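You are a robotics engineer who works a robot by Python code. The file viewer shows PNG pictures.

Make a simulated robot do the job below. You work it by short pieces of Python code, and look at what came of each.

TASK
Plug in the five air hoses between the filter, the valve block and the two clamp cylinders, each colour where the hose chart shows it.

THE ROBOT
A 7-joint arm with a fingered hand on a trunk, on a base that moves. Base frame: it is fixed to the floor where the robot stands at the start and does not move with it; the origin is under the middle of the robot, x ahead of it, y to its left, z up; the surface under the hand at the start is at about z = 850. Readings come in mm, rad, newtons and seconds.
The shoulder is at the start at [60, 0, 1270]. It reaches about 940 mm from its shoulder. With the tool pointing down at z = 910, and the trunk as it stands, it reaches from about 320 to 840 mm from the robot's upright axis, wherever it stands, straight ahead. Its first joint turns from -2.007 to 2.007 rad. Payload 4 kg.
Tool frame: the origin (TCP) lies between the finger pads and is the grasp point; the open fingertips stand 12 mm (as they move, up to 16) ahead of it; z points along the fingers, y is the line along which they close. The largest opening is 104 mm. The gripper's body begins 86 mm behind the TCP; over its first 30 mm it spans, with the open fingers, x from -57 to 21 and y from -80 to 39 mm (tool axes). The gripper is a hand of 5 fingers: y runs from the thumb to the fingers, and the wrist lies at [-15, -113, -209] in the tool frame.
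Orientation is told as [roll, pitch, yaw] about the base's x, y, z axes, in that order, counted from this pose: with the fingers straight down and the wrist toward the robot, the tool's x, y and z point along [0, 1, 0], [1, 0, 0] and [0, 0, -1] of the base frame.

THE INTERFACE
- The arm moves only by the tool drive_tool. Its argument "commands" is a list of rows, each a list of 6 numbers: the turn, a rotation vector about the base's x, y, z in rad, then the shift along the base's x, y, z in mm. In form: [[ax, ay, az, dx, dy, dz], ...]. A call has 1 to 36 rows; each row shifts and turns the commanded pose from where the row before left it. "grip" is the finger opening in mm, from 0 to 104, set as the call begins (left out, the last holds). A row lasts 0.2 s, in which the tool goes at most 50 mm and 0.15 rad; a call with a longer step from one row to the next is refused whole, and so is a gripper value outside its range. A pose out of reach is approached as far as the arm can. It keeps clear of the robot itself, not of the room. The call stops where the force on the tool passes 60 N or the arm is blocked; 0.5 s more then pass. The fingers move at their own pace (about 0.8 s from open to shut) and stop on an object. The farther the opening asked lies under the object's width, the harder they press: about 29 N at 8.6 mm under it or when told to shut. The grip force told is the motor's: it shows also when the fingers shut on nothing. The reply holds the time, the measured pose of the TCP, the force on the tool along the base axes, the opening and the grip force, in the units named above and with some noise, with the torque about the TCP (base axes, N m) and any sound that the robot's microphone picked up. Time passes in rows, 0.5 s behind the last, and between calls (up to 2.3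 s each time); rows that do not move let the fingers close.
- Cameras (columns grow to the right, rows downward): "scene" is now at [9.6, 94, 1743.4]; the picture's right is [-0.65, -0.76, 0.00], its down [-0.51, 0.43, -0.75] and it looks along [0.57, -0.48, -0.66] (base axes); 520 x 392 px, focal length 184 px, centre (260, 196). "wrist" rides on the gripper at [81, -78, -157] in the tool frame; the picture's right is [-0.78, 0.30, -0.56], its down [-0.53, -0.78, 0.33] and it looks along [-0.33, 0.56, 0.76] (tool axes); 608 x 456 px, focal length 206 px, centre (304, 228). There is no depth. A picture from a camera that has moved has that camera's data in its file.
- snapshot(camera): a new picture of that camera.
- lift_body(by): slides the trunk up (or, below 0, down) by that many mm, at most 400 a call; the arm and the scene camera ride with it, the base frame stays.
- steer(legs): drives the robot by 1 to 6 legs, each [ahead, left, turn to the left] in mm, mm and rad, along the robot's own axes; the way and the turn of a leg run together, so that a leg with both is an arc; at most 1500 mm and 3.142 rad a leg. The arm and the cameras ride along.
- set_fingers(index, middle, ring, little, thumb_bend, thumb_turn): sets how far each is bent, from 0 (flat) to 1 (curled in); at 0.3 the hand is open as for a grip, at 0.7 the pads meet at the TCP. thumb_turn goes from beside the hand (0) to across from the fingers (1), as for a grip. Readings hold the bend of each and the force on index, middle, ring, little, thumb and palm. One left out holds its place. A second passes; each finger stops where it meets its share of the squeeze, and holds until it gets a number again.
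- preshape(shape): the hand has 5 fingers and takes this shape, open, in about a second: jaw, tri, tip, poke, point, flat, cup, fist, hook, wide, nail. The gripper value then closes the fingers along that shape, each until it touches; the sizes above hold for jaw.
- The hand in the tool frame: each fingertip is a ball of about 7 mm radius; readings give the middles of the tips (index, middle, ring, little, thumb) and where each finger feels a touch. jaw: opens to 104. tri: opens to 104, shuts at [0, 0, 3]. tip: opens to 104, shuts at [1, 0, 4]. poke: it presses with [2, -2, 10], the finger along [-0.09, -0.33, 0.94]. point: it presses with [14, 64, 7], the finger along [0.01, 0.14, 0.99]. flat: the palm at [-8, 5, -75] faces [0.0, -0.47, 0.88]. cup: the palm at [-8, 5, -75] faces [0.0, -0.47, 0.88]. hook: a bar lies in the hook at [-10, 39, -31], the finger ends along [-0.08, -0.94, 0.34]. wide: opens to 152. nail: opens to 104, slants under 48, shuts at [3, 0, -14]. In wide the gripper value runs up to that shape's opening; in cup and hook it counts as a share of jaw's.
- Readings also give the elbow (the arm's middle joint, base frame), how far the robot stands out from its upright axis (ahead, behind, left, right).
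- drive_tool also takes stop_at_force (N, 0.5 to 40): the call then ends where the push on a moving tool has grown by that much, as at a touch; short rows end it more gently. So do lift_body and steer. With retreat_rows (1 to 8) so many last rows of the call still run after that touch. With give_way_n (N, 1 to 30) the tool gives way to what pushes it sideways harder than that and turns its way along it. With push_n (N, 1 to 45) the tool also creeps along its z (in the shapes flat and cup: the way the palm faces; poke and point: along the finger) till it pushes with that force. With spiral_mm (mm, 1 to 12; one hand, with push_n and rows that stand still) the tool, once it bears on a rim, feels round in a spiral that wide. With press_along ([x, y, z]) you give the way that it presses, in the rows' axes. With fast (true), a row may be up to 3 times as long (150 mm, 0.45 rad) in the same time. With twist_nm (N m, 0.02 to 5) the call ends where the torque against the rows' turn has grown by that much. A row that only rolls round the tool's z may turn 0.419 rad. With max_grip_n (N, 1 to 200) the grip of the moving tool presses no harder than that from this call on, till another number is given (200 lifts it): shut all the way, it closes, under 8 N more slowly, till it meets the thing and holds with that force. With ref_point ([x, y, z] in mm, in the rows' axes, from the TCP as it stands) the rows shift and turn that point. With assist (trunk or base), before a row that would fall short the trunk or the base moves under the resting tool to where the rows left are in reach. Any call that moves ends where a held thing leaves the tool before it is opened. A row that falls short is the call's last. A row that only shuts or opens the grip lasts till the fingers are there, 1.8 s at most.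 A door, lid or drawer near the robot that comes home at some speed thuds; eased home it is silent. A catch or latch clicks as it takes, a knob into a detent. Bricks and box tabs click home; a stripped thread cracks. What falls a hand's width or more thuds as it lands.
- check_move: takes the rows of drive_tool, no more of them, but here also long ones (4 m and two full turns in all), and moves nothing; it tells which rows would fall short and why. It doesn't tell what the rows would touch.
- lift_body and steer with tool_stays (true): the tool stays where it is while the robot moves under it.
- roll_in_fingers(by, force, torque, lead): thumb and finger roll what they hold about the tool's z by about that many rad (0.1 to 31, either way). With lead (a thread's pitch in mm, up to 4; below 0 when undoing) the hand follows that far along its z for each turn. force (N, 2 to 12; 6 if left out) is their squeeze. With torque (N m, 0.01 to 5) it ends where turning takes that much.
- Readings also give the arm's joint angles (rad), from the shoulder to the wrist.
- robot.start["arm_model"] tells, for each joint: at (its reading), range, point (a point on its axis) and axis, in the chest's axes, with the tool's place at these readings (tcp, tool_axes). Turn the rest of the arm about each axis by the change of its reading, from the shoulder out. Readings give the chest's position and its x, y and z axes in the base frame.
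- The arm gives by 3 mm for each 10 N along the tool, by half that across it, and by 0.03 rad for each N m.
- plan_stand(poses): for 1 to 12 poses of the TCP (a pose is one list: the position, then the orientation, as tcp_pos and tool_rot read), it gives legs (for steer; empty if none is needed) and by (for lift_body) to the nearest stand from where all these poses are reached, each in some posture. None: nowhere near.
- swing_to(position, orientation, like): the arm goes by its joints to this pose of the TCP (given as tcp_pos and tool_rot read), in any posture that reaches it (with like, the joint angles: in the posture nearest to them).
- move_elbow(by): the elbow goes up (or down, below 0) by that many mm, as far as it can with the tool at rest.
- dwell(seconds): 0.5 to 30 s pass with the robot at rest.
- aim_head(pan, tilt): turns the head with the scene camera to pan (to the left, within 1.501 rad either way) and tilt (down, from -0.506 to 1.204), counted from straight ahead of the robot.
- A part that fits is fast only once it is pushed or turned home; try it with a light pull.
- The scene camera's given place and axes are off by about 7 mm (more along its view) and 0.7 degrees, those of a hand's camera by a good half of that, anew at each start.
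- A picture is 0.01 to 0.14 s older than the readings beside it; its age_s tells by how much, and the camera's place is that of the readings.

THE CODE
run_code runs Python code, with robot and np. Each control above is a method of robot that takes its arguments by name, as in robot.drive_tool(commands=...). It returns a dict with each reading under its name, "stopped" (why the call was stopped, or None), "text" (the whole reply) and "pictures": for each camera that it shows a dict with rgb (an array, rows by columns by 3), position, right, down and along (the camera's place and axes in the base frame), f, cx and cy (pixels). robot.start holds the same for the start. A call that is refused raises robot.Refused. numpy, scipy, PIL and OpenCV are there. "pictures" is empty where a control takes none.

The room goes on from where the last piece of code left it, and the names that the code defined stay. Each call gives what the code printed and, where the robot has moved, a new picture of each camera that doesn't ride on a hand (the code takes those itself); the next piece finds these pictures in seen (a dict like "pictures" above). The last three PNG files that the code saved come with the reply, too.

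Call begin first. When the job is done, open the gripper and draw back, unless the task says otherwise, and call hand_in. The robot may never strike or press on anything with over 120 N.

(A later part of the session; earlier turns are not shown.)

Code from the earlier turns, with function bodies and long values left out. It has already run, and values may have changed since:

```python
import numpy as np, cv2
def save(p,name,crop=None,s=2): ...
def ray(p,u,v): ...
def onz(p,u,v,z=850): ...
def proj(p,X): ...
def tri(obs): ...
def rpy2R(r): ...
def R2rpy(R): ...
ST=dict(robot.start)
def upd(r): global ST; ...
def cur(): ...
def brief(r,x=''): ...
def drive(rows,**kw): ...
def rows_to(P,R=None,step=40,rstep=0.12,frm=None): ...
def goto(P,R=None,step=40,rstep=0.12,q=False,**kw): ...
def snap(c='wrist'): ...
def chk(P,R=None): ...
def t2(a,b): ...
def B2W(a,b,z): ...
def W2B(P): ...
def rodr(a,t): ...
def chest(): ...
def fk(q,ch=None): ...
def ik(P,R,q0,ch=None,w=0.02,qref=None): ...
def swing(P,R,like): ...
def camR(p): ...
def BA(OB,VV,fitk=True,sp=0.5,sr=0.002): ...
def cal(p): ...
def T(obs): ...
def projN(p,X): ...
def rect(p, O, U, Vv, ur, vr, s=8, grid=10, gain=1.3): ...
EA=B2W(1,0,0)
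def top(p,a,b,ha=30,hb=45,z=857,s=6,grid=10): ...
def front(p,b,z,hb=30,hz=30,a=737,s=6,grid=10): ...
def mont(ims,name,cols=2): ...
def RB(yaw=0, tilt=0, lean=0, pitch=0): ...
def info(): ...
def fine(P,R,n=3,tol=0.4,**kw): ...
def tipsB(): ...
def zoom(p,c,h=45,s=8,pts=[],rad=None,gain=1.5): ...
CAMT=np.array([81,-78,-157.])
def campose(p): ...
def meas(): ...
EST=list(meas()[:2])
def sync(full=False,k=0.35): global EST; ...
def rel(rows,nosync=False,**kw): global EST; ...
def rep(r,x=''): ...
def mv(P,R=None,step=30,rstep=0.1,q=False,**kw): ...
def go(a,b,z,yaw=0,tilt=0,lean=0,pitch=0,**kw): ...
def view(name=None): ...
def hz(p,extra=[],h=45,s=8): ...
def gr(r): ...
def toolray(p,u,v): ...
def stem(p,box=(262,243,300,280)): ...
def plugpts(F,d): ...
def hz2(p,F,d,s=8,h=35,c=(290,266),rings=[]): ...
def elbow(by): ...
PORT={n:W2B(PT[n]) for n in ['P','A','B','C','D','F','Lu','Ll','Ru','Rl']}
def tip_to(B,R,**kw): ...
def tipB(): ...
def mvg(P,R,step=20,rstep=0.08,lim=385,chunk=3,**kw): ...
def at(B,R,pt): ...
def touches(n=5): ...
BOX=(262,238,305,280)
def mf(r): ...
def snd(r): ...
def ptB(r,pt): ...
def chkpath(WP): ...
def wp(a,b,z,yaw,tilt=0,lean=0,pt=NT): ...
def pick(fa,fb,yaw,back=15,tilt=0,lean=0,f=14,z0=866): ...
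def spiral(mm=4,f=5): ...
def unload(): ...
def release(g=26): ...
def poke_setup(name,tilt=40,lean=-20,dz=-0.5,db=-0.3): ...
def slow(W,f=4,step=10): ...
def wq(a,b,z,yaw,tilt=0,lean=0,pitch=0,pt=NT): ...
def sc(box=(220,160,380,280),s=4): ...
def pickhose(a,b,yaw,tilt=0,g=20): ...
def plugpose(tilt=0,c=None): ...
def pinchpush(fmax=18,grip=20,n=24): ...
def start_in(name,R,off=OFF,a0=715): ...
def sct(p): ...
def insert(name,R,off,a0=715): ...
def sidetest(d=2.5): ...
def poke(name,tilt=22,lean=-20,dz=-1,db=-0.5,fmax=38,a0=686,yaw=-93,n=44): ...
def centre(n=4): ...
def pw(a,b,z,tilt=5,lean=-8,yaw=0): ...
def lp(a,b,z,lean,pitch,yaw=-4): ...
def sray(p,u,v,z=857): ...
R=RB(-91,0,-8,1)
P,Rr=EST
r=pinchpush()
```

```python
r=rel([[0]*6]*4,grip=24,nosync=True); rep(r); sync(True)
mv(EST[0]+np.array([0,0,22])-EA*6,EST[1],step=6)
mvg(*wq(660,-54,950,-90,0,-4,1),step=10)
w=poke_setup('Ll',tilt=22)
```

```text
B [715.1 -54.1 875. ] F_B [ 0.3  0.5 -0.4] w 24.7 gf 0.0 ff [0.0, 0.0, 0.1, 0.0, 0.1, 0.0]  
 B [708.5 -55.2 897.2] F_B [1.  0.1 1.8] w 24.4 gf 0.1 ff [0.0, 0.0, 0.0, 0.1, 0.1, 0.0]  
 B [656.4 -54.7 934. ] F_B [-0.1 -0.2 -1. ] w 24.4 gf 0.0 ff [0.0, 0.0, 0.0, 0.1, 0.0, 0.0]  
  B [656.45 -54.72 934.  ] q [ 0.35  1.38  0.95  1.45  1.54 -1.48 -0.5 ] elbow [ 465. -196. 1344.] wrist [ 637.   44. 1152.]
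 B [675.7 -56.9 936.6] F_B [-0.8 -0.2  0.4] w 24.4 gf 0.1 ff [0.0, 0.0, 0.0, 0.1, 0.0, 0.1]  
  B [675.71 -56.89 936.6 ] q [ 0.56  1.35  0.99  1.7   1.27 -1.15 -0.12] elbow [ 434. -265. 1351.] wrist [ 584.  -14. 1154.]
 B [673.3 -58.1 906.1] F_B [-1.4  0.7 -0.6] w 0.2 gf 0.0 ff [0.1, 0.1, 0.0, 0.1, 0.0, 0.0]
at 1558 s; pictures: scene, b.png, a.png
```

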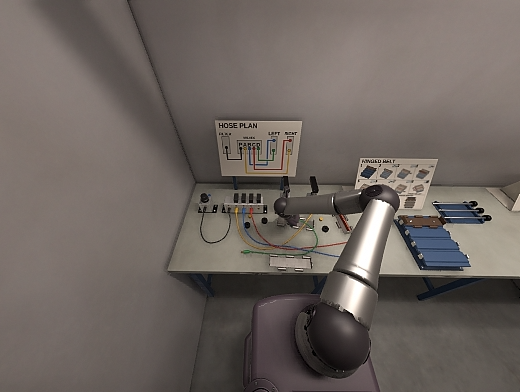

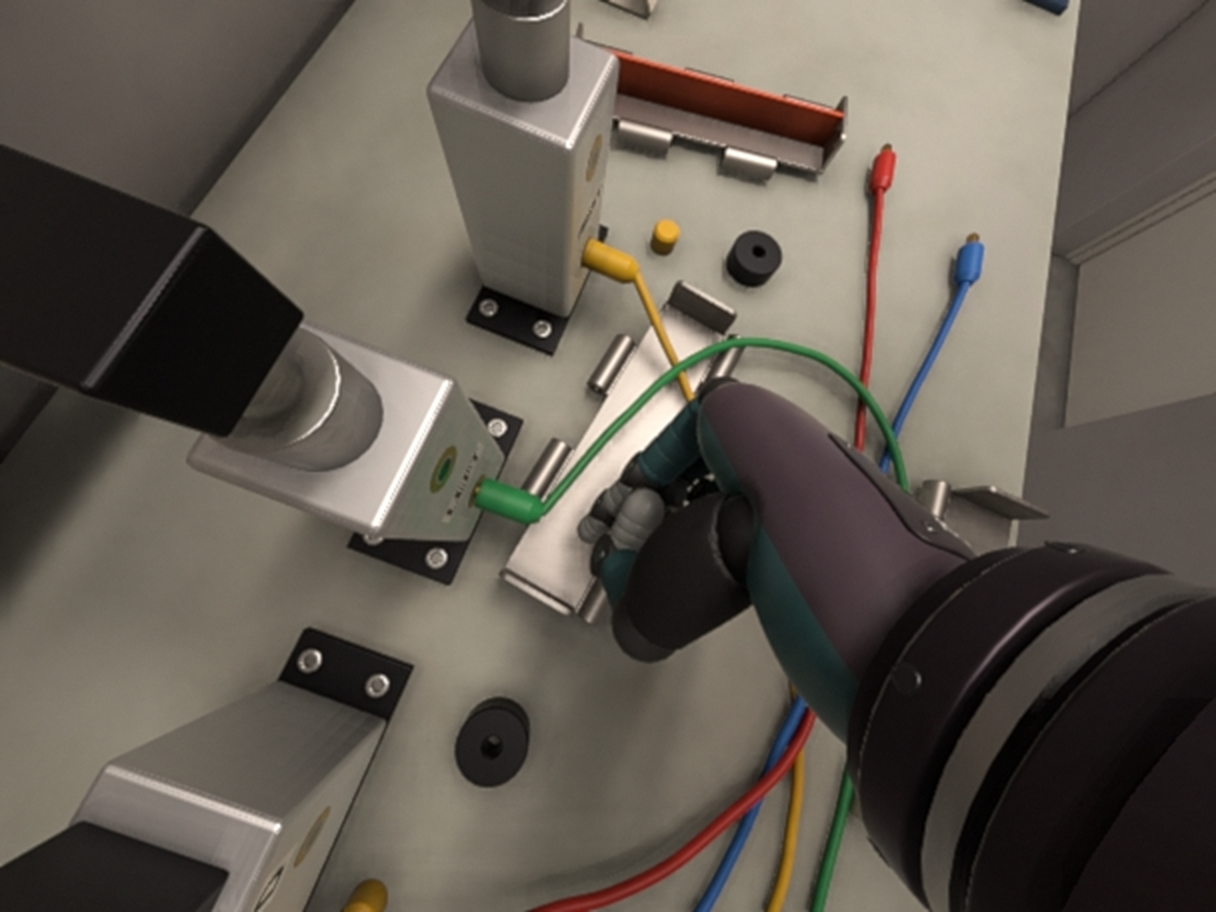

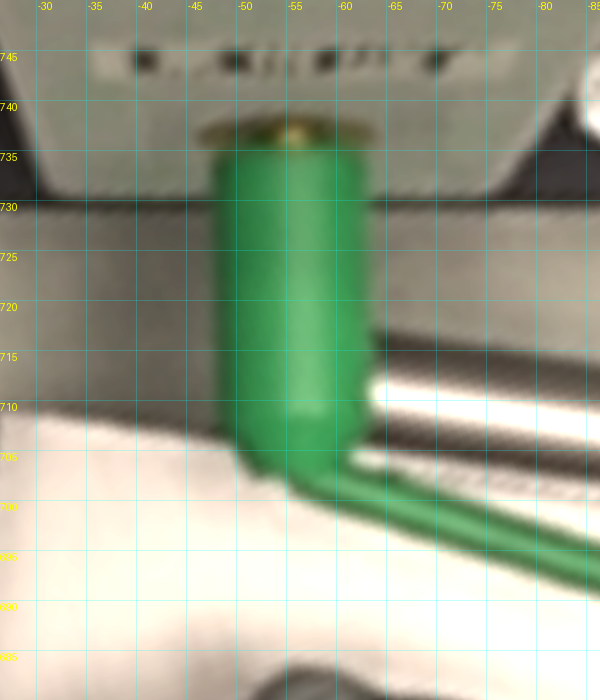

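```python
ok=poke('Ll',db=0.8,dz=-1.0,a0=688); print(ok)
```

```text
B [684.4 -53.9 889.6] F_B [ 0.2 -0.3 -0.2] w 0.2 gf 0.1 ff [0.1, 0.0, 0.1, 0.0, 0.0, 0.1]  
0 ball [689.4 -56.1 887.7] F [ 0.1 -0.2  0.1] 0.1 [2.8, 1.6, 3.6] None [] 
1 ball [690.8 -55.1 888. ] F [-0.1 -0.2 -0.1] 0.1 [2.8, 1.6, 3.6] None [] 
2 ball [692.1 -56.  886.2] F [-0.2  0.   0. ] 0.0 [2.8, 1.6, 3.6] None [] 
3 ball [693.6 -56.1 887.9] F [-0.6 -0.4  0.1] 0.0 [2.3, 1.4, 3.4] None [] 
4 ball [695.4 -55.4 886.8] F [-1.4 -0.1  0.6] 0.2 [2.3, 1.4, 3.4] None [] 
5 ball [695.7 -55.1 888.1] F [-3.3  0.1  0.2] 1.0 [2.3, 1.4, 3.4] [8.1, -0.1, 5.8] [] 
6 ball [696.1 -54.9 888.4] F [-5.2 -0.2  0.3] 1.7 [2.3, 1.4, 3.4] [7.3, 1.0, 5.3] [] 
7 ball [697.1 -54.4 888.5] F [-7.7 -0.5 -0.2] 3.2 [2.3, 0.0, 2.8] [6.6, -0.1, 5.3] [] 
8 ball [696.3 -53.6 889. ] F [-9.8  0.2 -0.1] 5.0 [2.3, 0.0, 2.8] [6.4, -1.5, 5.5] [] 
9 ball [698.  -55.7 886.3] F [-11.1   0.6   0.5] 6.3 [2.1, 2.2, 4.2] [6.2, 2.5, 3.9] [] 
10 ball [698.  -51.6 888.9] F [-12.5  -0.1   0.2] 6.7 [1.5, -1.4, 3.4] [7.2, 0.1, 3.6] ['heard: snap'] 
 B [650.  -54.7 906.4] F_B [ 0.  -0.2 -0.2] w 0.2 gf 0.1 ff [0.0, 0.1, 0.0, 0.0, 0.0, 0.1]  
True
at 1574 s; pictures: scene, b.png, a.png
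```

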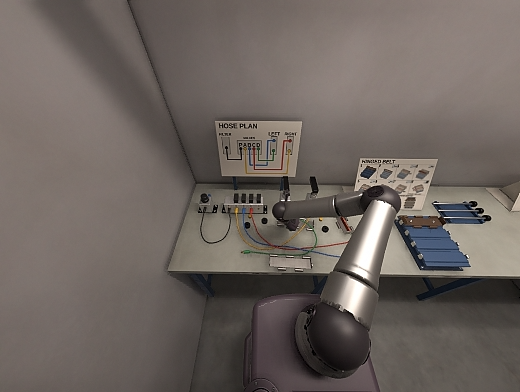

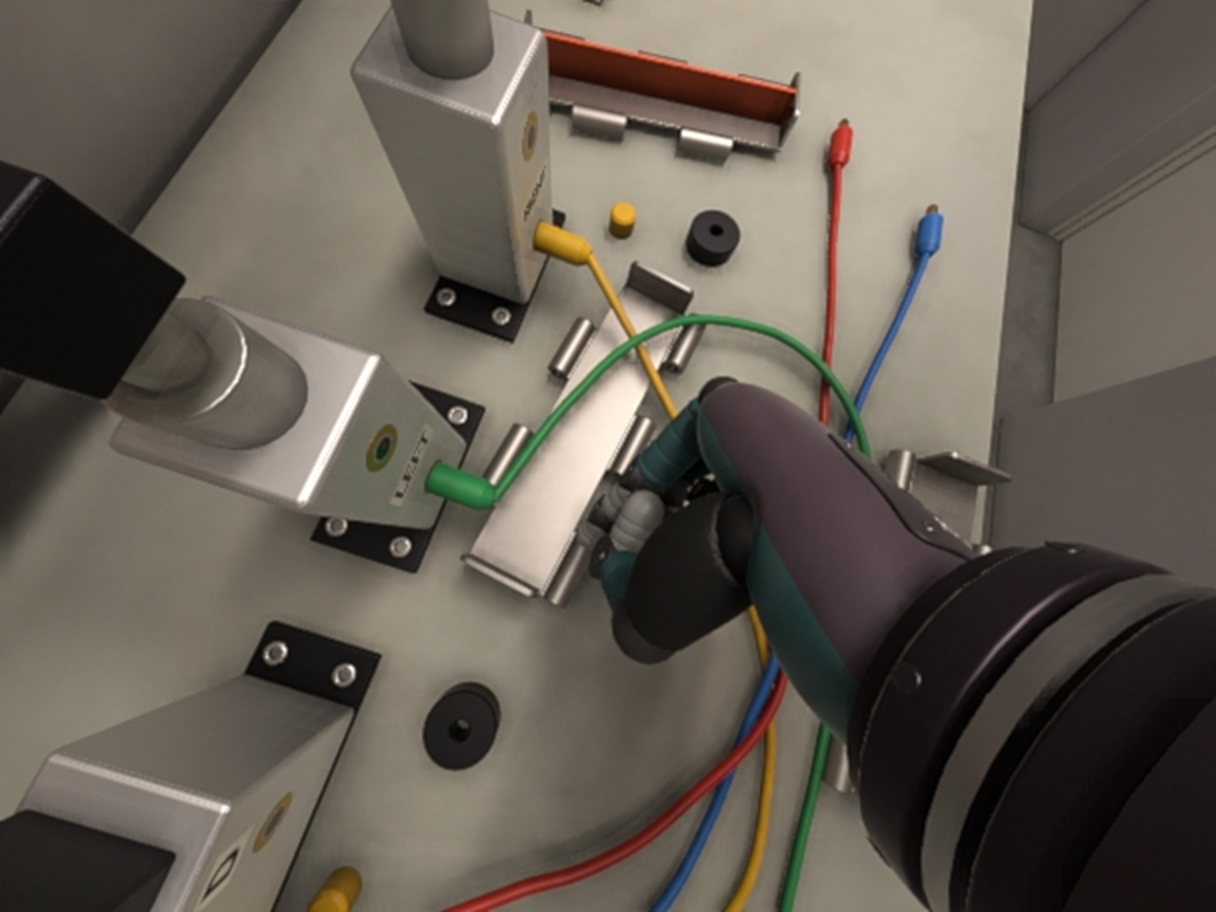

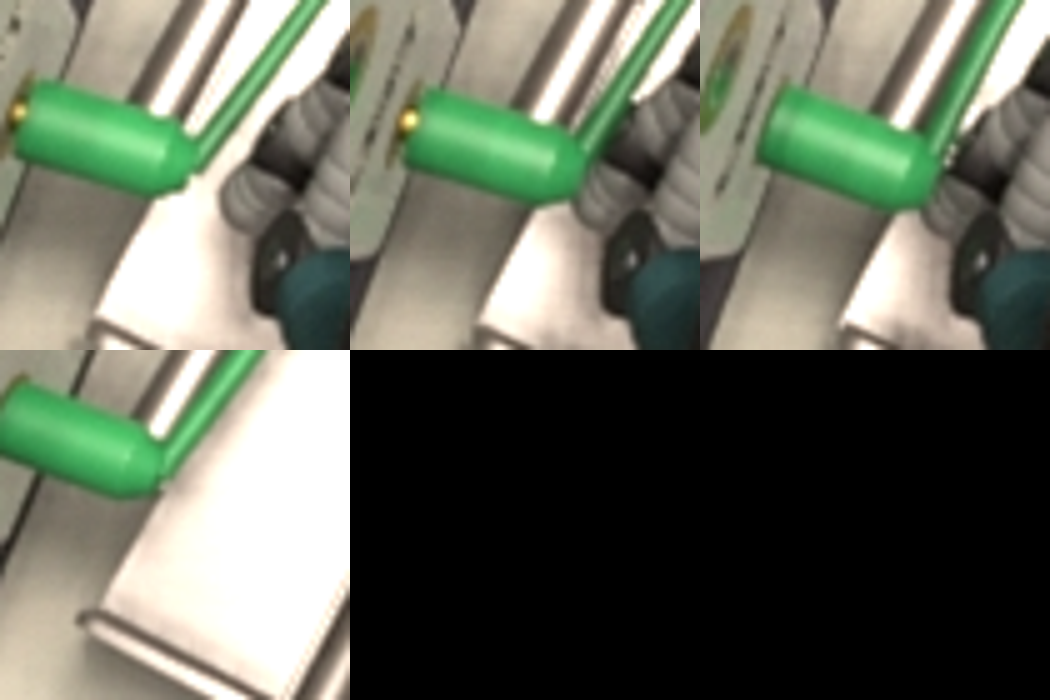

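```python
mvg(*wq(600,-40,1000,-75,10,-10,0),step=15)
r=upd(robot.preshape(shape='nail')); rel([[0]*6]*3,grip=28,max_grip_n=200)
r=upd(robot.steer(legs=[[0,150,0]])); sync(True); print(r['stopped'],W2B([*ST['robot x, y, heading'][:2],0]))
mvg(*wp(505,130,980,0),step=20)
w=view('b.png'); top(w,520,130,120,150,z=857,s=3.5,grid=20).save('a.png')
```

```text
B [601.1 -39.3 984.7] F_B [-0.6 -0.6  0.1] w 0.2 gf 0.1 ff [0.1, 0.1, 0.1, 0.0, 0.0, 0.0]  
  B [601.08 -39.32 984.7 ] q [ 0.54  1.2   1.03  1.9   1.4  -1.3  -0.39] elbow [ 423. -244. 1406.] wrist [ 532.   22. 1205.]
None [81.21 70.9   0.  ]
 B [504.3 126.2 965.6] F_B [ 0.5 -0.1 -0.4] w 28.3 gf 0.0 ff [0.0, 0.0, 0.1, 0.0, 0.0, 0.0]  
  B [504.32 126.16 965.6 ] q [ 0.65  1.07  0.8   2.35  0.56 -0.9  -0.94] elbow [ 386. -111. 1449.] wrist [ 390.  111. 1176.]
at 1589 s; pictures: scene, b.png, a.png
```

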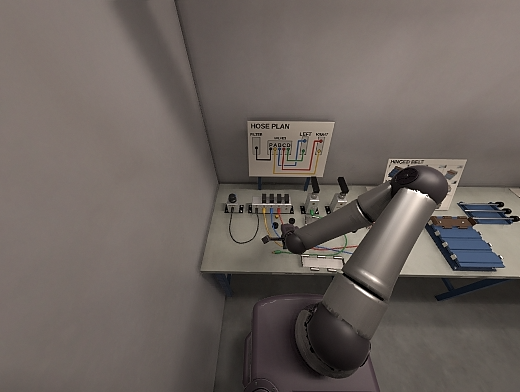

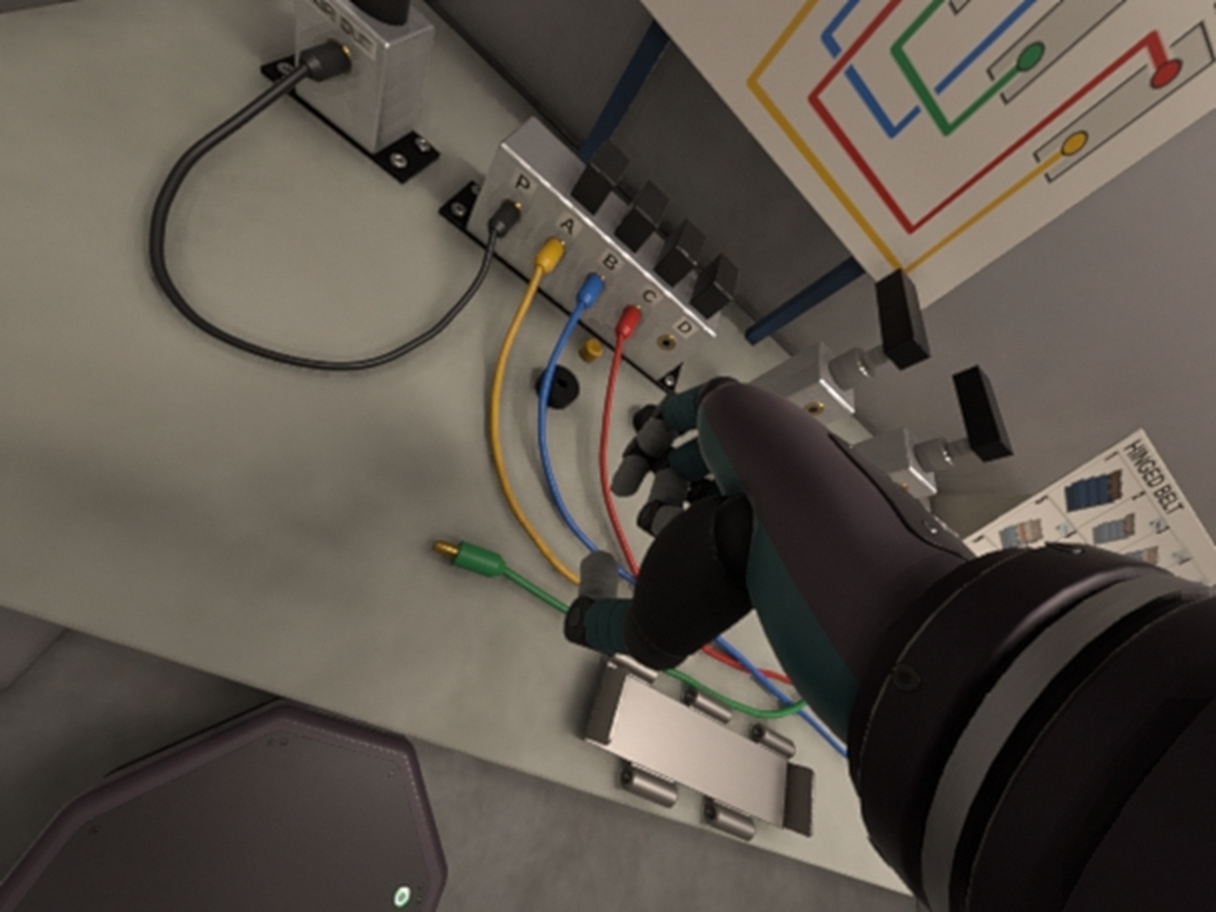

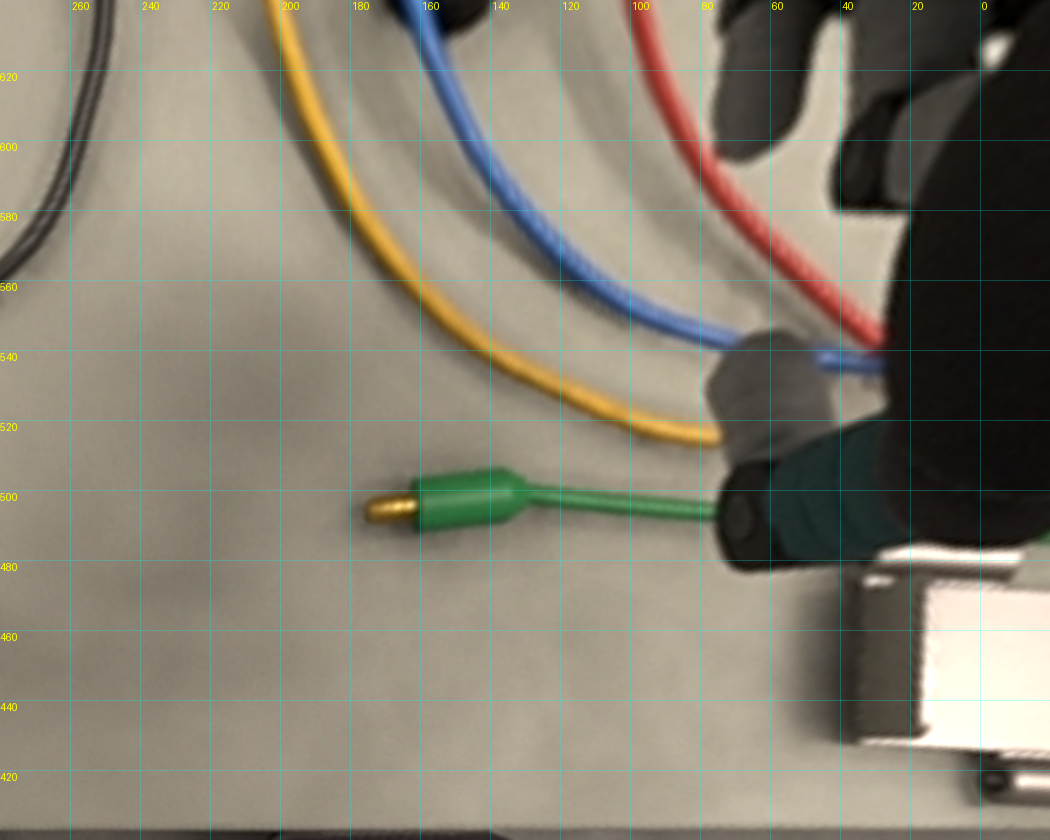

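```python
mvg(*wp(498,145,897,6),step=15)
w=view(); top(w,498,148,35,45,z=858.7,s=10,grid=5).save('a.png')
```

```text
B [497.1 140.7 881.6] F_B [ 0.1 -0.3 -0.2] w 28.3 gf 0.0 ff [0.0, 0.1, 0.1, 0.0, 0.1, 0.0]  
  B [497.06 140.68 881.6 ] q [ 0.59  1.36  0.66  2.23  0.29 -0.98 -0.94] elbow [ 426. -116. 1352.] wrist [ 385.  117. 1092.]
at 1592 s; pictures: scene, a.png
```

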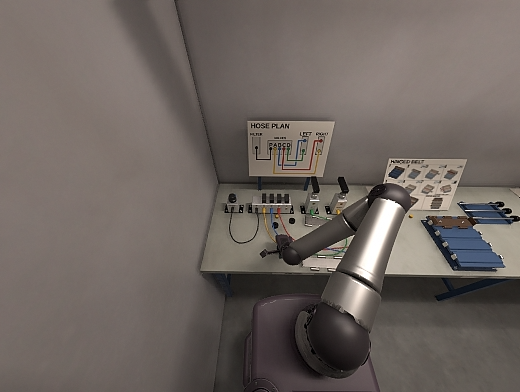

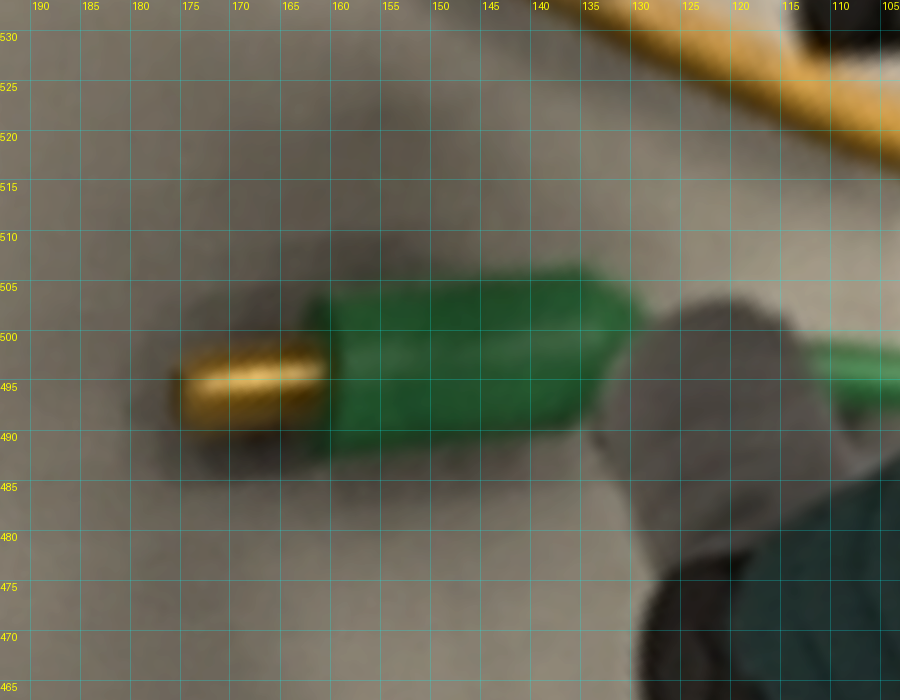

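```python
pick(495.2,161.3,7,back=16.5)
```

```text
B [498.6 142.7 852.6] F_B [-0.2  0.3 -0.1] w 28.3 gf 0.1 ff [0.1, 0.1, 0.0, 0.0, 0.0, 0.0]  
 B [499.1 143.2 843.7] F_B [-0.5 -0.1  0.2] w 28.3 gf 0.0 ff [1.2, 0.1, 0.0, 0.0, 0.0, 0.0] STOP: stopped in row 11: the force on the tool changed by as much as was asked; the commanded pose now lies on the row's line, as far along as the tool got 
[[519.76 147.11 857.4 ]
 [477.   143.38 857.8 ]]
1599.7 w 11.6 gf 4.7 ff [7.5, 0.0, 6.3] tips [[2.9, 12.5, -14.3], [-8.9, -3.1, -57.0], [3.3, -14.9, -15.8]] touch [[3.9, 8.3, -12.9], None, None, None, [1.9, -8.6, -14.7]]
1601.1 w 11.0 gf 4.9 ff [5.2, 0.1, 5.2] tips [[2.9, 12.5, -14.3], [-8.9, -3.1, -57.0], [3.3, -14.9, -15.8]] touch [[4.2, 7.0, -13.8], None, None, None, [2.6, -8.5, -15.9]]
1601.8 w 10.3 gf 14.5 ff [12.6, 0.0, 12.6] tips [[4.6, 11.8, -13.6], [-8.9, -2.9, -58.2], [1.9, -14.3, -15.9]] touch [[4.2, 7.3, -14.9], None, None, None, [2.7, -8.0, -15.9]]
stem (array([284.09, 246.5 ]), np.float64(121.0625))
at 1602 s; pictures: scene, a.png
```

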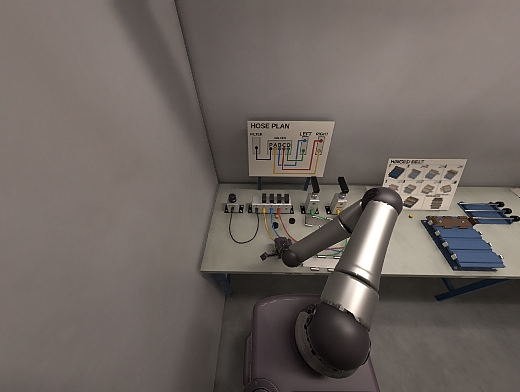

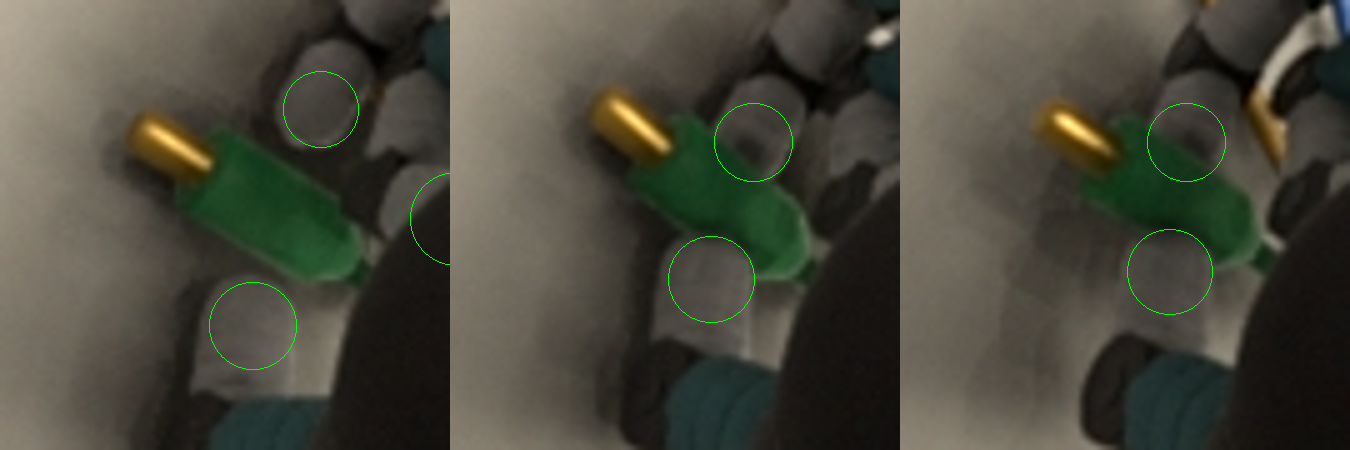

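```python
mvg(*wp(500,160,915,4),step=10)
mvg(*wp(520,250,960,-15),step=12); gr(ST)
mvg(*wq(580,200,985,-55,0,-10),step=12); gr(ST)
mvg(*wq(635,110,960,-85,0,-22),step=12); gr(ST)
slow(wq(672,90,918,-90,0,-26,1),f=4,step=8); info()
mid,X,ax,p=plugpose(0); tipT=X+7*ax; print(tipT,tipB())
save(p,'b.png'); hz2(p,X-7*ax,ax,s=10,h=35,c=(285,256)).save('a.png')
top(p,705,90,45,45,z=918,s=8,grid=5).save('c.png')
```

```text
B [502.  155.7 898.9] F_B [ 0.1  0.2 -0.5] w 9.0 gf 13.8 ff [13.4, 0.0, 0.0, 0.1, 13.2, 0.1]  
  B [501.96 155.71 898.9 ] q [ 0.55  1.31  0.71  2.24  0.39 -0.99 -0.93] elbow [ 431. -102. 1368.] wrist [ 389.  133. 1110.]
 B [519.4 248.4 945.9] F_B [-0.1  0.4 -0.8] w 9.0 gf 14.3 ff [13.3, 0.1, 0.1, 0.0, 13.1, 0.0]  
  B [519.4  248.41 945.9 ] q [ 0.26  1.31  0.96  2.11  0.92 -1.31 -0.81] elbow [ 469.  -11. 1366.] wrist [ 406.  261. 1155.]
1608.6 w 9.0 gf 14.3 ff [13.3, 0.1, 13.1] tips [[3.7, 11.3, -13.4], [-9.2, -2.1, -58.1], [3.3, -13.6, -14.7]] touch [[3.7, 6.9, -14.1], None, None, None, [3.3, -9.4, -15.2]]
 B [575.9 202.  970.7] F_B [-0.1  0.6 -0.4] w 9.0 gf 14.2 ff [13.2, 0.0, 0.1, 0.0, 13.0, 0.0]  
  B [575.9  201.98 970.7 ] q [ 0.38  1.32  1.12  1.83  1.37 -1.42 -0.7 ] elbow [ 458.  -50. 1364.] wrist [ 520.  254. 1198.]
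1612.6 w 9.0 gf 14.2 ff [13.2, 0.0, 13.0] tips [[3.7, 11.3, -13.4], [-9.2, -2.1, -58.1], [3.3, -13.6, -14.7]] touch [[4.6, 6.8, -13.4], None, None, None, [3.8, -10.0, -14.8]]
 B [630.6 112.2 945.7] F_B [ 0.   0.  -0.3] w 9.8 gf 14.4 ff [14.2, 0.0, 0.1, 0.0, 14.0, 0.0]  
  B [630.61 112.24 945.7 ] q [ 0.61  1.42  1.14  1.62  1.54 -1.34 -0.65] elbow [ 426. -121. 1332.] wrist [ 613.  139. 1183.]
1616.6 w 9.8 gf 14.4 ff [14.2, 0.0, 14.0] tips [[4.9, 10.7, -14.6], [-9.2, -2.1, -58.1], [4.3, -15.2, -13.8]] touch [[4.6, 6.4, -14.8], None, None, None, [4.2, -10.2, -13.0]]
 B [669.5  96.4 905.8] F_B [ 0.2  0.1 -0.6] w 9.1 gf 14.3 ff [14.0, 0.0, 0.0, 0.0, 14.0, 0.1]  
  B [669.52  96.44 905.8 ] q [ 0.6   1.51  1.11  1.45  1.54 -1.26 -0.69] elbow [ 432. -120. 1294.] wrist [ 650.  109. 1144.]
touch [[4.8, 7.0, -14.0], [3.8, -9.1, -15.3]] stem px [287.85 243.86] X [ 25.11   3.91 -14.65] dist 21.35646365087742 ax [ 0.97  0.23 -0.  ]
[ 31.92   5.53 -14.65] [701.06  84.57 916.72]
at 1622 s; pictures: scene, b.png, a.png, c.png
```

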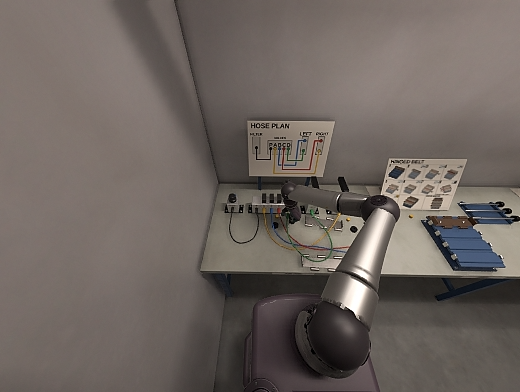

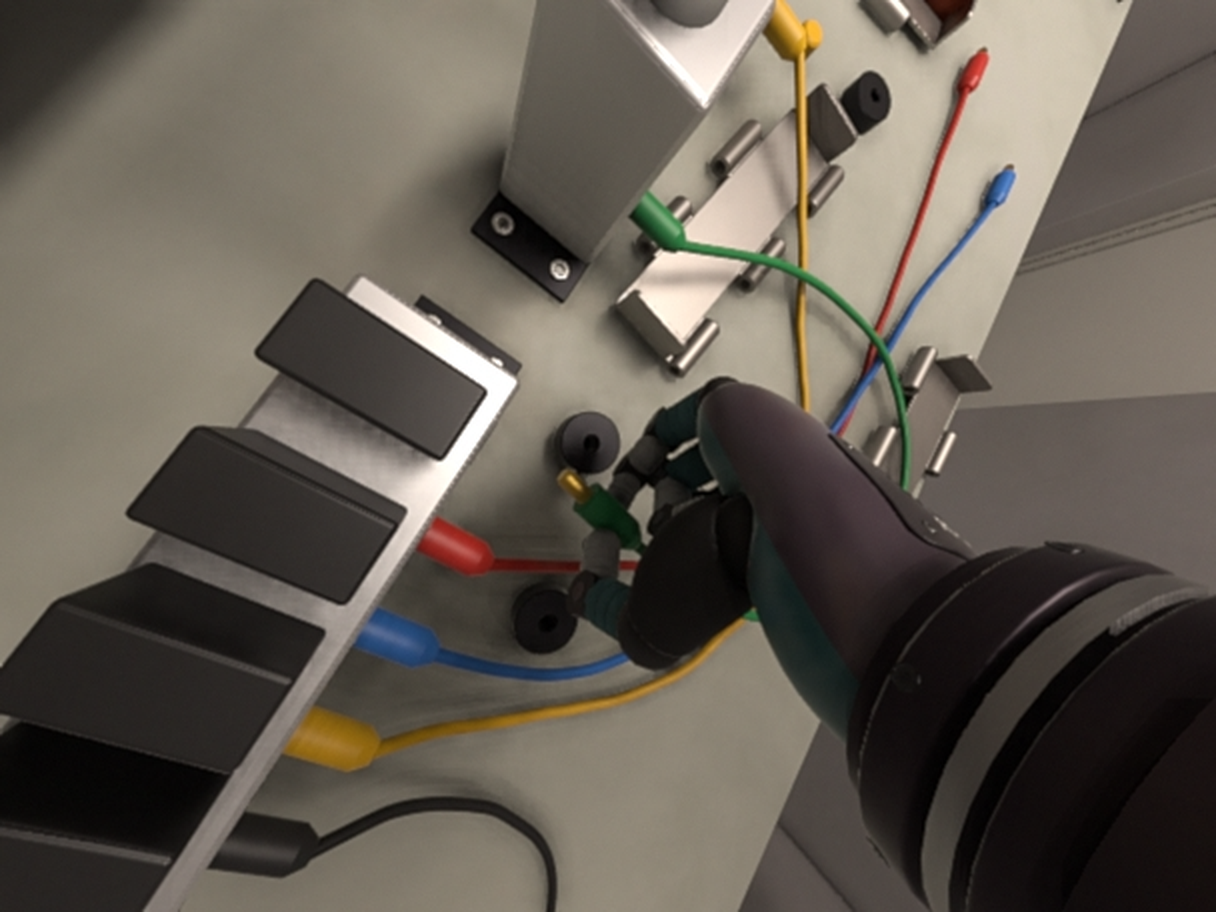

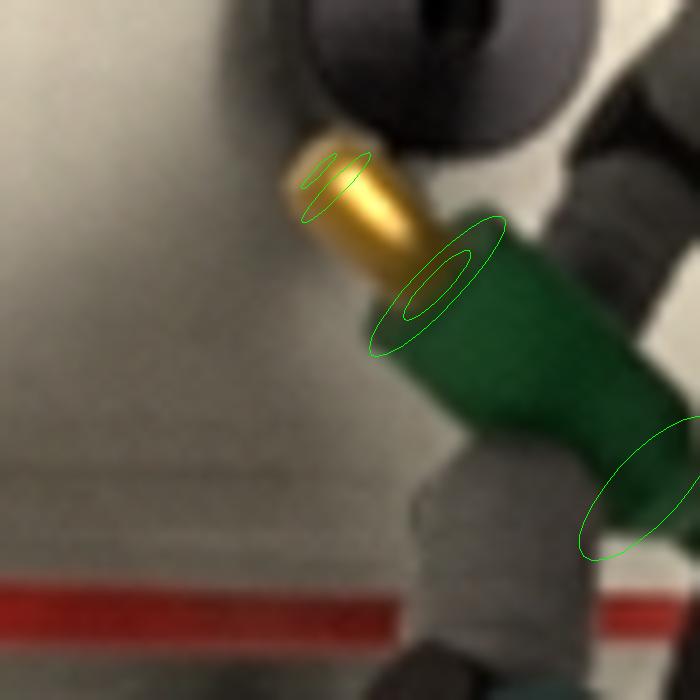

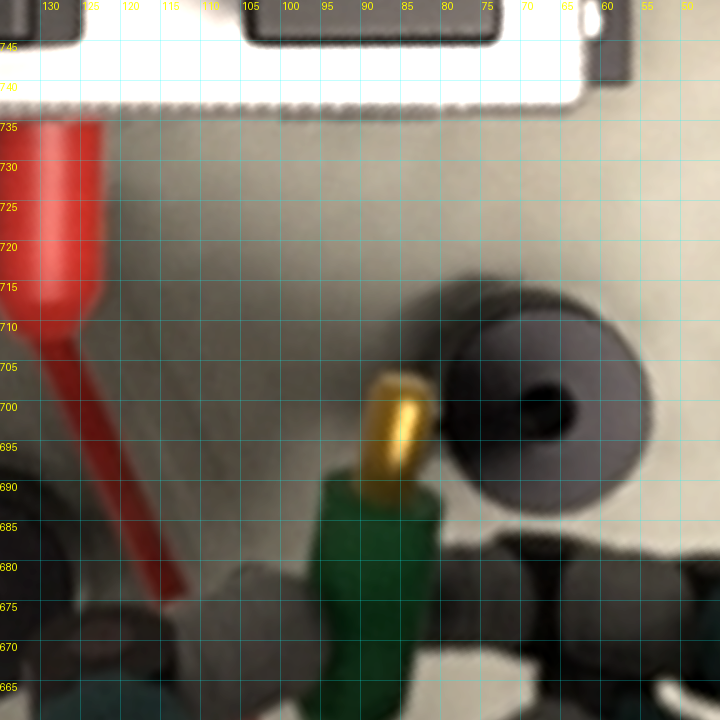

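```python
ps=[view() for i in range(4)]
pa=dict(ps[-1]); A=np.mean([q['rgb'].astype(float) for q in ps],0); pa['rgb']=(255*np.clip(A/200,0,1)**0.55).astype(np.uint8)
c,_=stem(ps[-1],BOX); o,d=toolray(ps[-1],*c); t=touches(); mid=t.mean(0); print(c,t)
ims=[zoom(pa,(293,253),25,12)]
for dz in (0,-3,-6):
    X=o+d*(mid[2]+dz-o[2])/d[2]; ax=(X-mid)/np.linalg.norm(X-mid); print(dz,X,np.linalg.norm(X-mid),ax,W2B(EST[1]@ax))
    ims.append(hz2(pa,X-7*ax,ax,s=12,h=25,c=(293,253)))
mont(ims,'a.png',2)
```

```text
[287.87 243.97] [[  3.38   6.56 -13.6 ]
 [  2.94  -8.64 -15.78]]
0 [ 25.06   3.81 -14.69] 22.432493599001415 [0.98 0.22 0.  ] [ 0.98 -0.2  -0.08]
-3 [ 26.21   2.11 -17.69] 23.452772009540528 [ 0.98  0.13 -0.13] [ 0.98 -0.18  0.07]
-6 [ 27.35   0.4  -20.69] 24.965762823935684 [ 0.97  0.06 -0.24] [ 0.97 -0.16  0.21]
at 1626 s; pictures: scene, a.png
```

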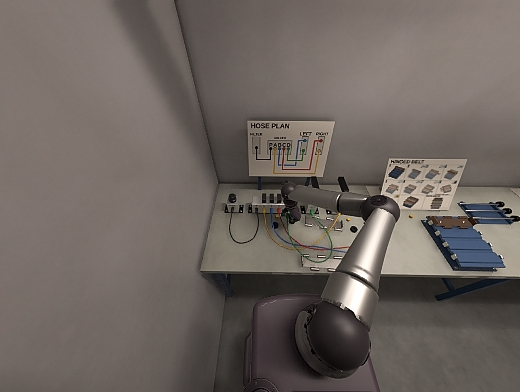

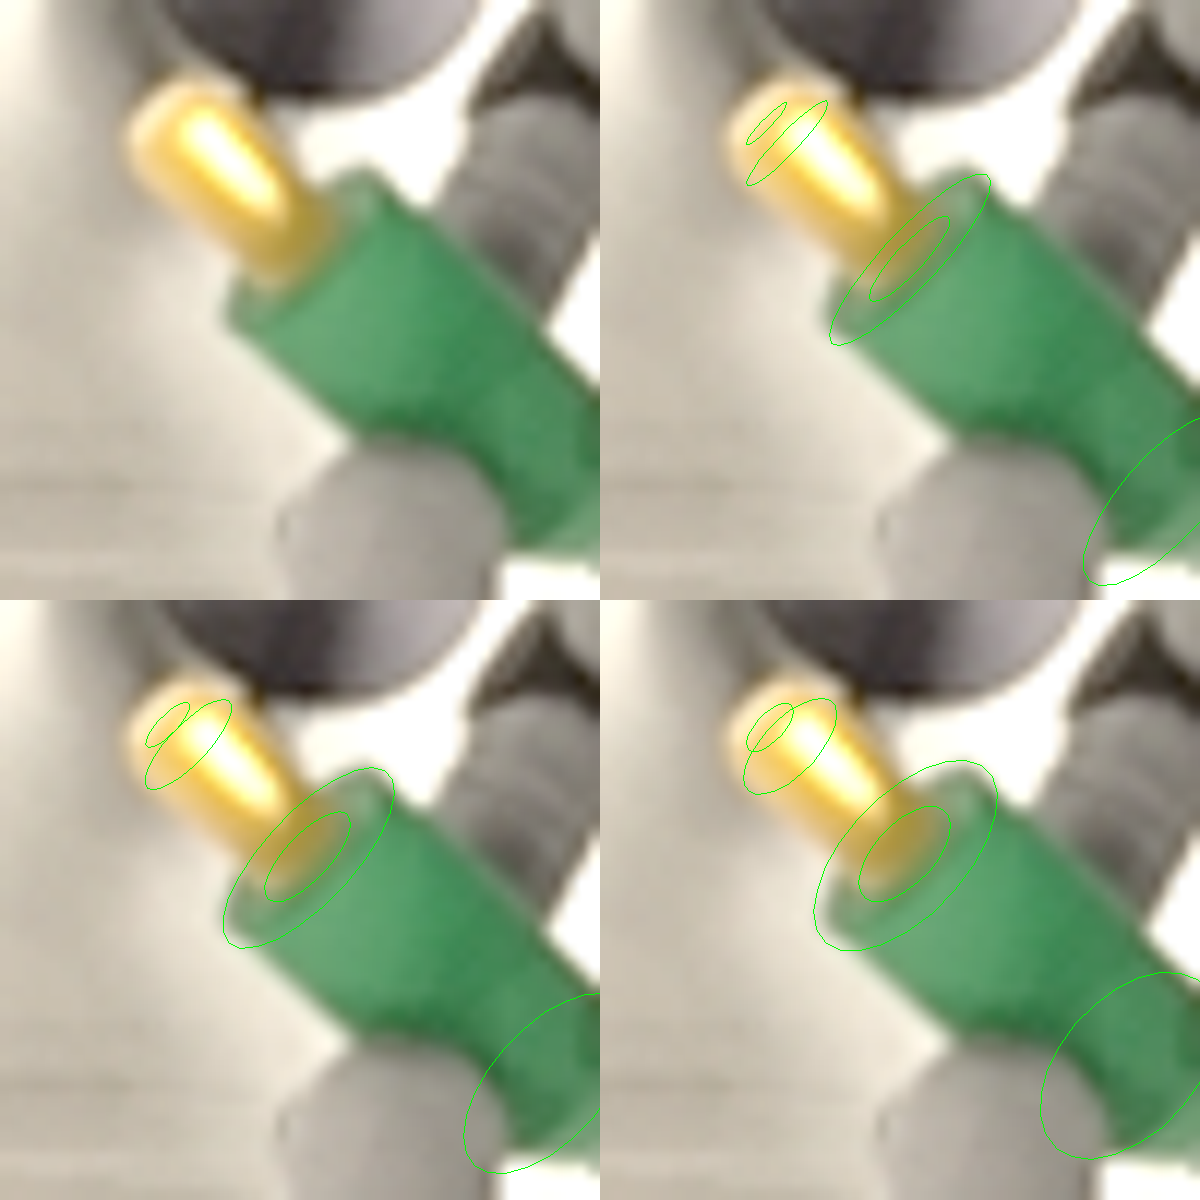

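```python
def plugpose2(dz=0,c=None):
    t=touches(); p=view()
    if c is None: c,_=stem(p,BOX)
    o,d=toolray(p,*c); mid=t.mean(0); X=o+d*(mid[2]+dz-o[2])/d[2]; ax=(X-mid)/np.linalg.norm(X-mid)
    print('touch',t.round(1).tolist(),'px',c,'dist',round(np.linalg.norm(X-mid),1),'ax',ax,'axB',W2B(EST[1]@ax)); return mid,X,ax,p
R=RB(-80,0,-26,1)
slow(wq(680,91,908,-80,0,-26,1),f=4,step=6)
mid,X,ax,p=plugpose2(-1.5); tipT=X+7*ax; print(tipT,tipB())
save(p,'b.png'); hz2(p,X-7*ax,ax,s=10,h=35,c=(285,256)).save('a.png')
top(p,705,90,45,45,z=908,s=8,grid=5).save('c.png')
```

```text
B [674.5  97.  892.2] F_B [ 0.3 -0.4 -0.5] w 8.5 gf 14.2 ff [13.4, 0.0, 0.1, 0.0, 12.9, 0.0]  
touch [[4.3, 6.2, -14.2], [2.9, -8.9, -16.1]] px [285.92 245.69] dist 23.3 ax [ 1.    0.07 -0.06] axB [1.   0.08 0.04]
[ 33.79   0.88 -17.11] [709.61  94.29 909.61]
at 1629 s; pictures: scene, b.png, a.png, c.png
```

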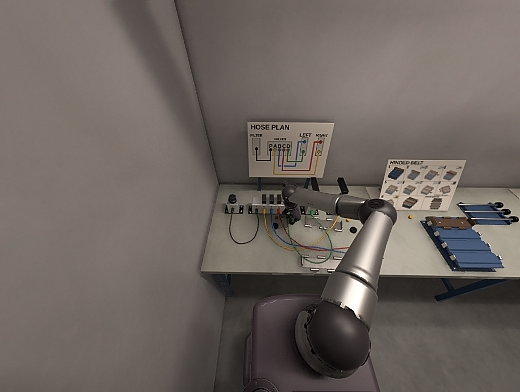

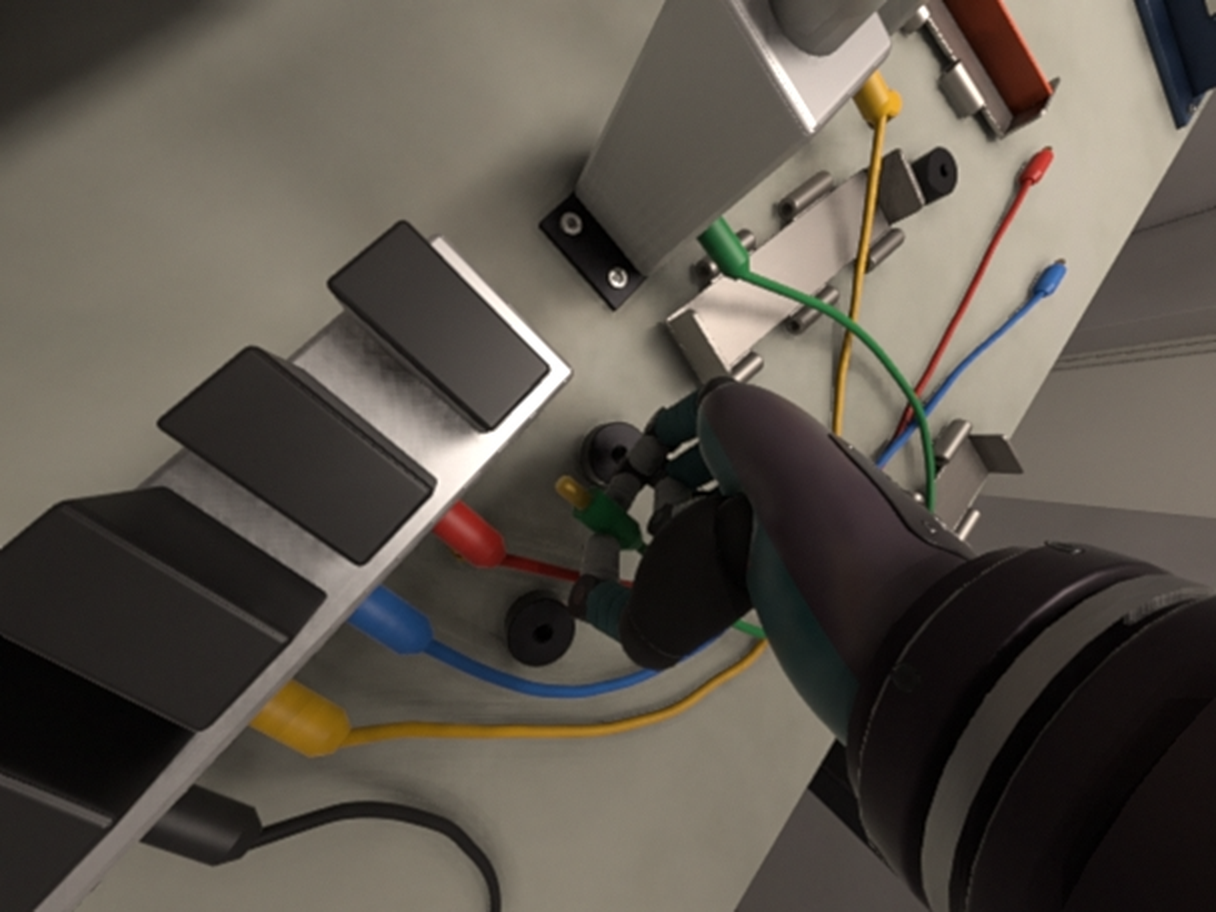

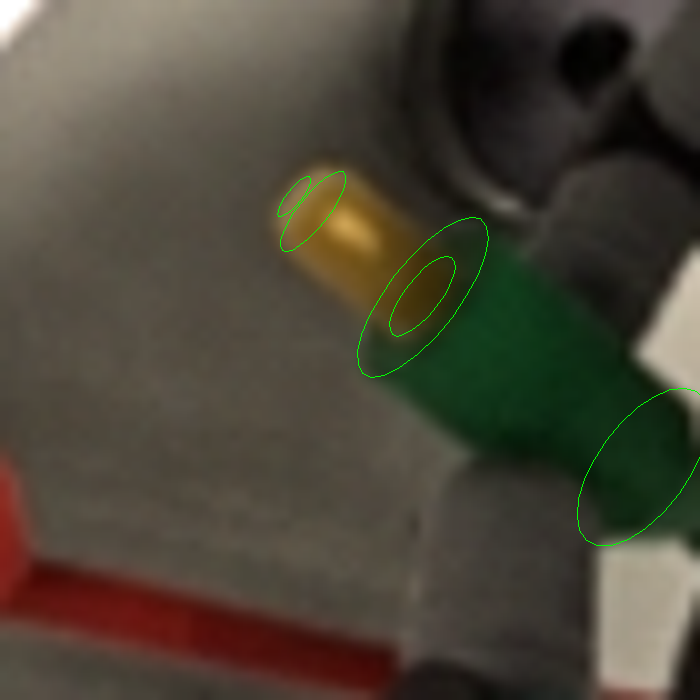

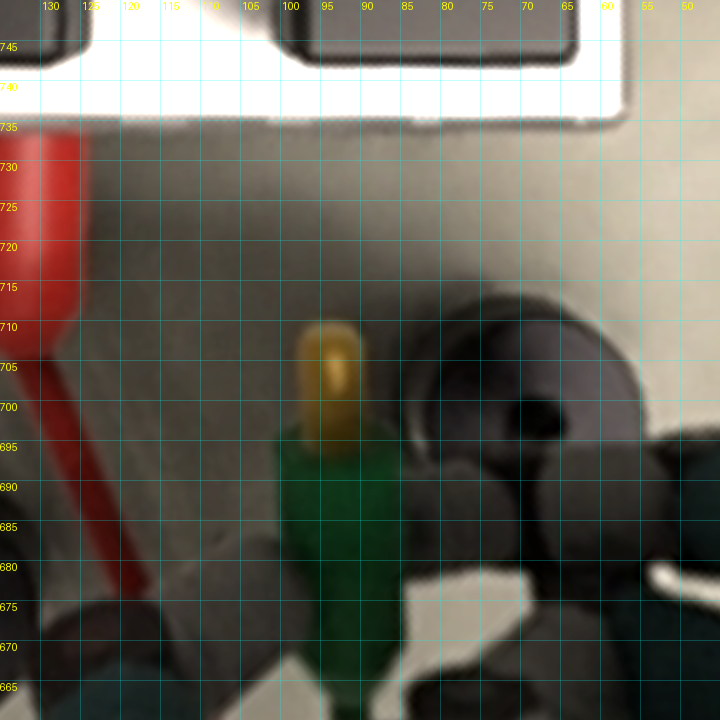

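```python
R=RB(-83,0,-26,0)
B=PORT['D']; print(B)
tip_to([714,B[1]+0.6,B[2]],R,step=4,stop_at_force=4)
mid,X,ax,p=plugpose2(-1.0); tipT=X+7*ax; print(tipT,tipB())
top(p,705,90,45,45,z=900,s=8,grid=5).save('c.png')
r=start_in('D',R,np.array([0,0.6,-0.3]),a0=722); gr(r)
if tipB()[0]<740.3: sidetest(2)
```

```text
[736.55  90.02 899.95]
 B [680.3  95.  884.1] F_B [ 0.1  1.  -0.4] w 8.7 gf 13.7 ff [13.2, 0.0, 0.0, 0.1, 12.7, 0.0]  
touch [[3.9, 5.8, -13.8], [2.9, -9.1, -15.9]] px [285.87 245.88] dist 23.2 ax [ 0.99  0.1  -0.04] axB [ 1.    0.01 -0.01]
[ 33.46   1.33 -16.14] [713.97  90.77 898.57]
 B [695.7  95.1 885.2] F_B [-0.1  0.4 -0.4] w 8.8 gf 14.3 ff [13.4, 0.1, 0.0, 0.0, 13.0, 0.0]  
 B [703.3  94.6 884.7] F_B [-1.8  0.3 -0.6] w 9.4 gf 14.2 ff [14.5, 0.0, 0.1, 0.0, 14.0, 0.0] STOP: stopped in row 10: the force on the tool changed by as much as was asked; the commanded pose now lies on the row's line, as far along as the tool got 
tip [737.05  90.23 898.75] aim [736.55  90.62 899.65]
1636.2 w 9.4 gf 14.2 ff [14.5, 0.0, 14.0] tips [[3.8, 10.0, -13.4], [-9.2, -2.1, -58.1], [1.8, -14.1, -15.1]] touch [[3.2, 5.3, -15.5], None, None, None, [1.3, -8.5, -15.8]]
b 1 F [-0.9 -0.1 -0.4] T [-0.    0.02  0.01] tip [736.8  90.7 899.9] [3.5, 6.5, -14.7] [2.1, -9.0, -16.0] 14.5 13.9
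b -2 F [-2.2  0.4 -0.5] T [-0.03 -0.06  0.  ] tip [736.1  89.8 898.7] [2.5, 5.8, -15.0] [2.1, -9.1, -16.5] 14.0 14.3
b 1 F [-1.5  0.3 -0.7] T [ 0.   -0.01  0.02] tip [735.3  90.8 899.5] [2.6, 5.9, -15.3] [2.4, -8.9, -15.2] 13.9 13.6
z 1 F [-1.6  0.1 -0.5] T [-0.01  0.01  0.03] tip [735.3  88.9 901. ] [2.9, 6.5, -14.5] [3.1, -8.5, -16.1] 13.8 13.4
z -2 F [-1.1  0.3 -0.2] T [-0.03 -0.03 -0.01] tip [736.5  90.4 896.9] [3.6, 5.9, -15.1] [2.9, -8.9, -15.2] 13.9 13.5
z 1 F [-1.   0.2 -1. ] T [-0.01 -0.05 -0.01] tip [736.6  90.5 899.6] [3.9, 6.1, -15.1] [2.7, -9.4, -15.9] 13.9 13.3
at 1643 s; pictures: scene, c.png
```

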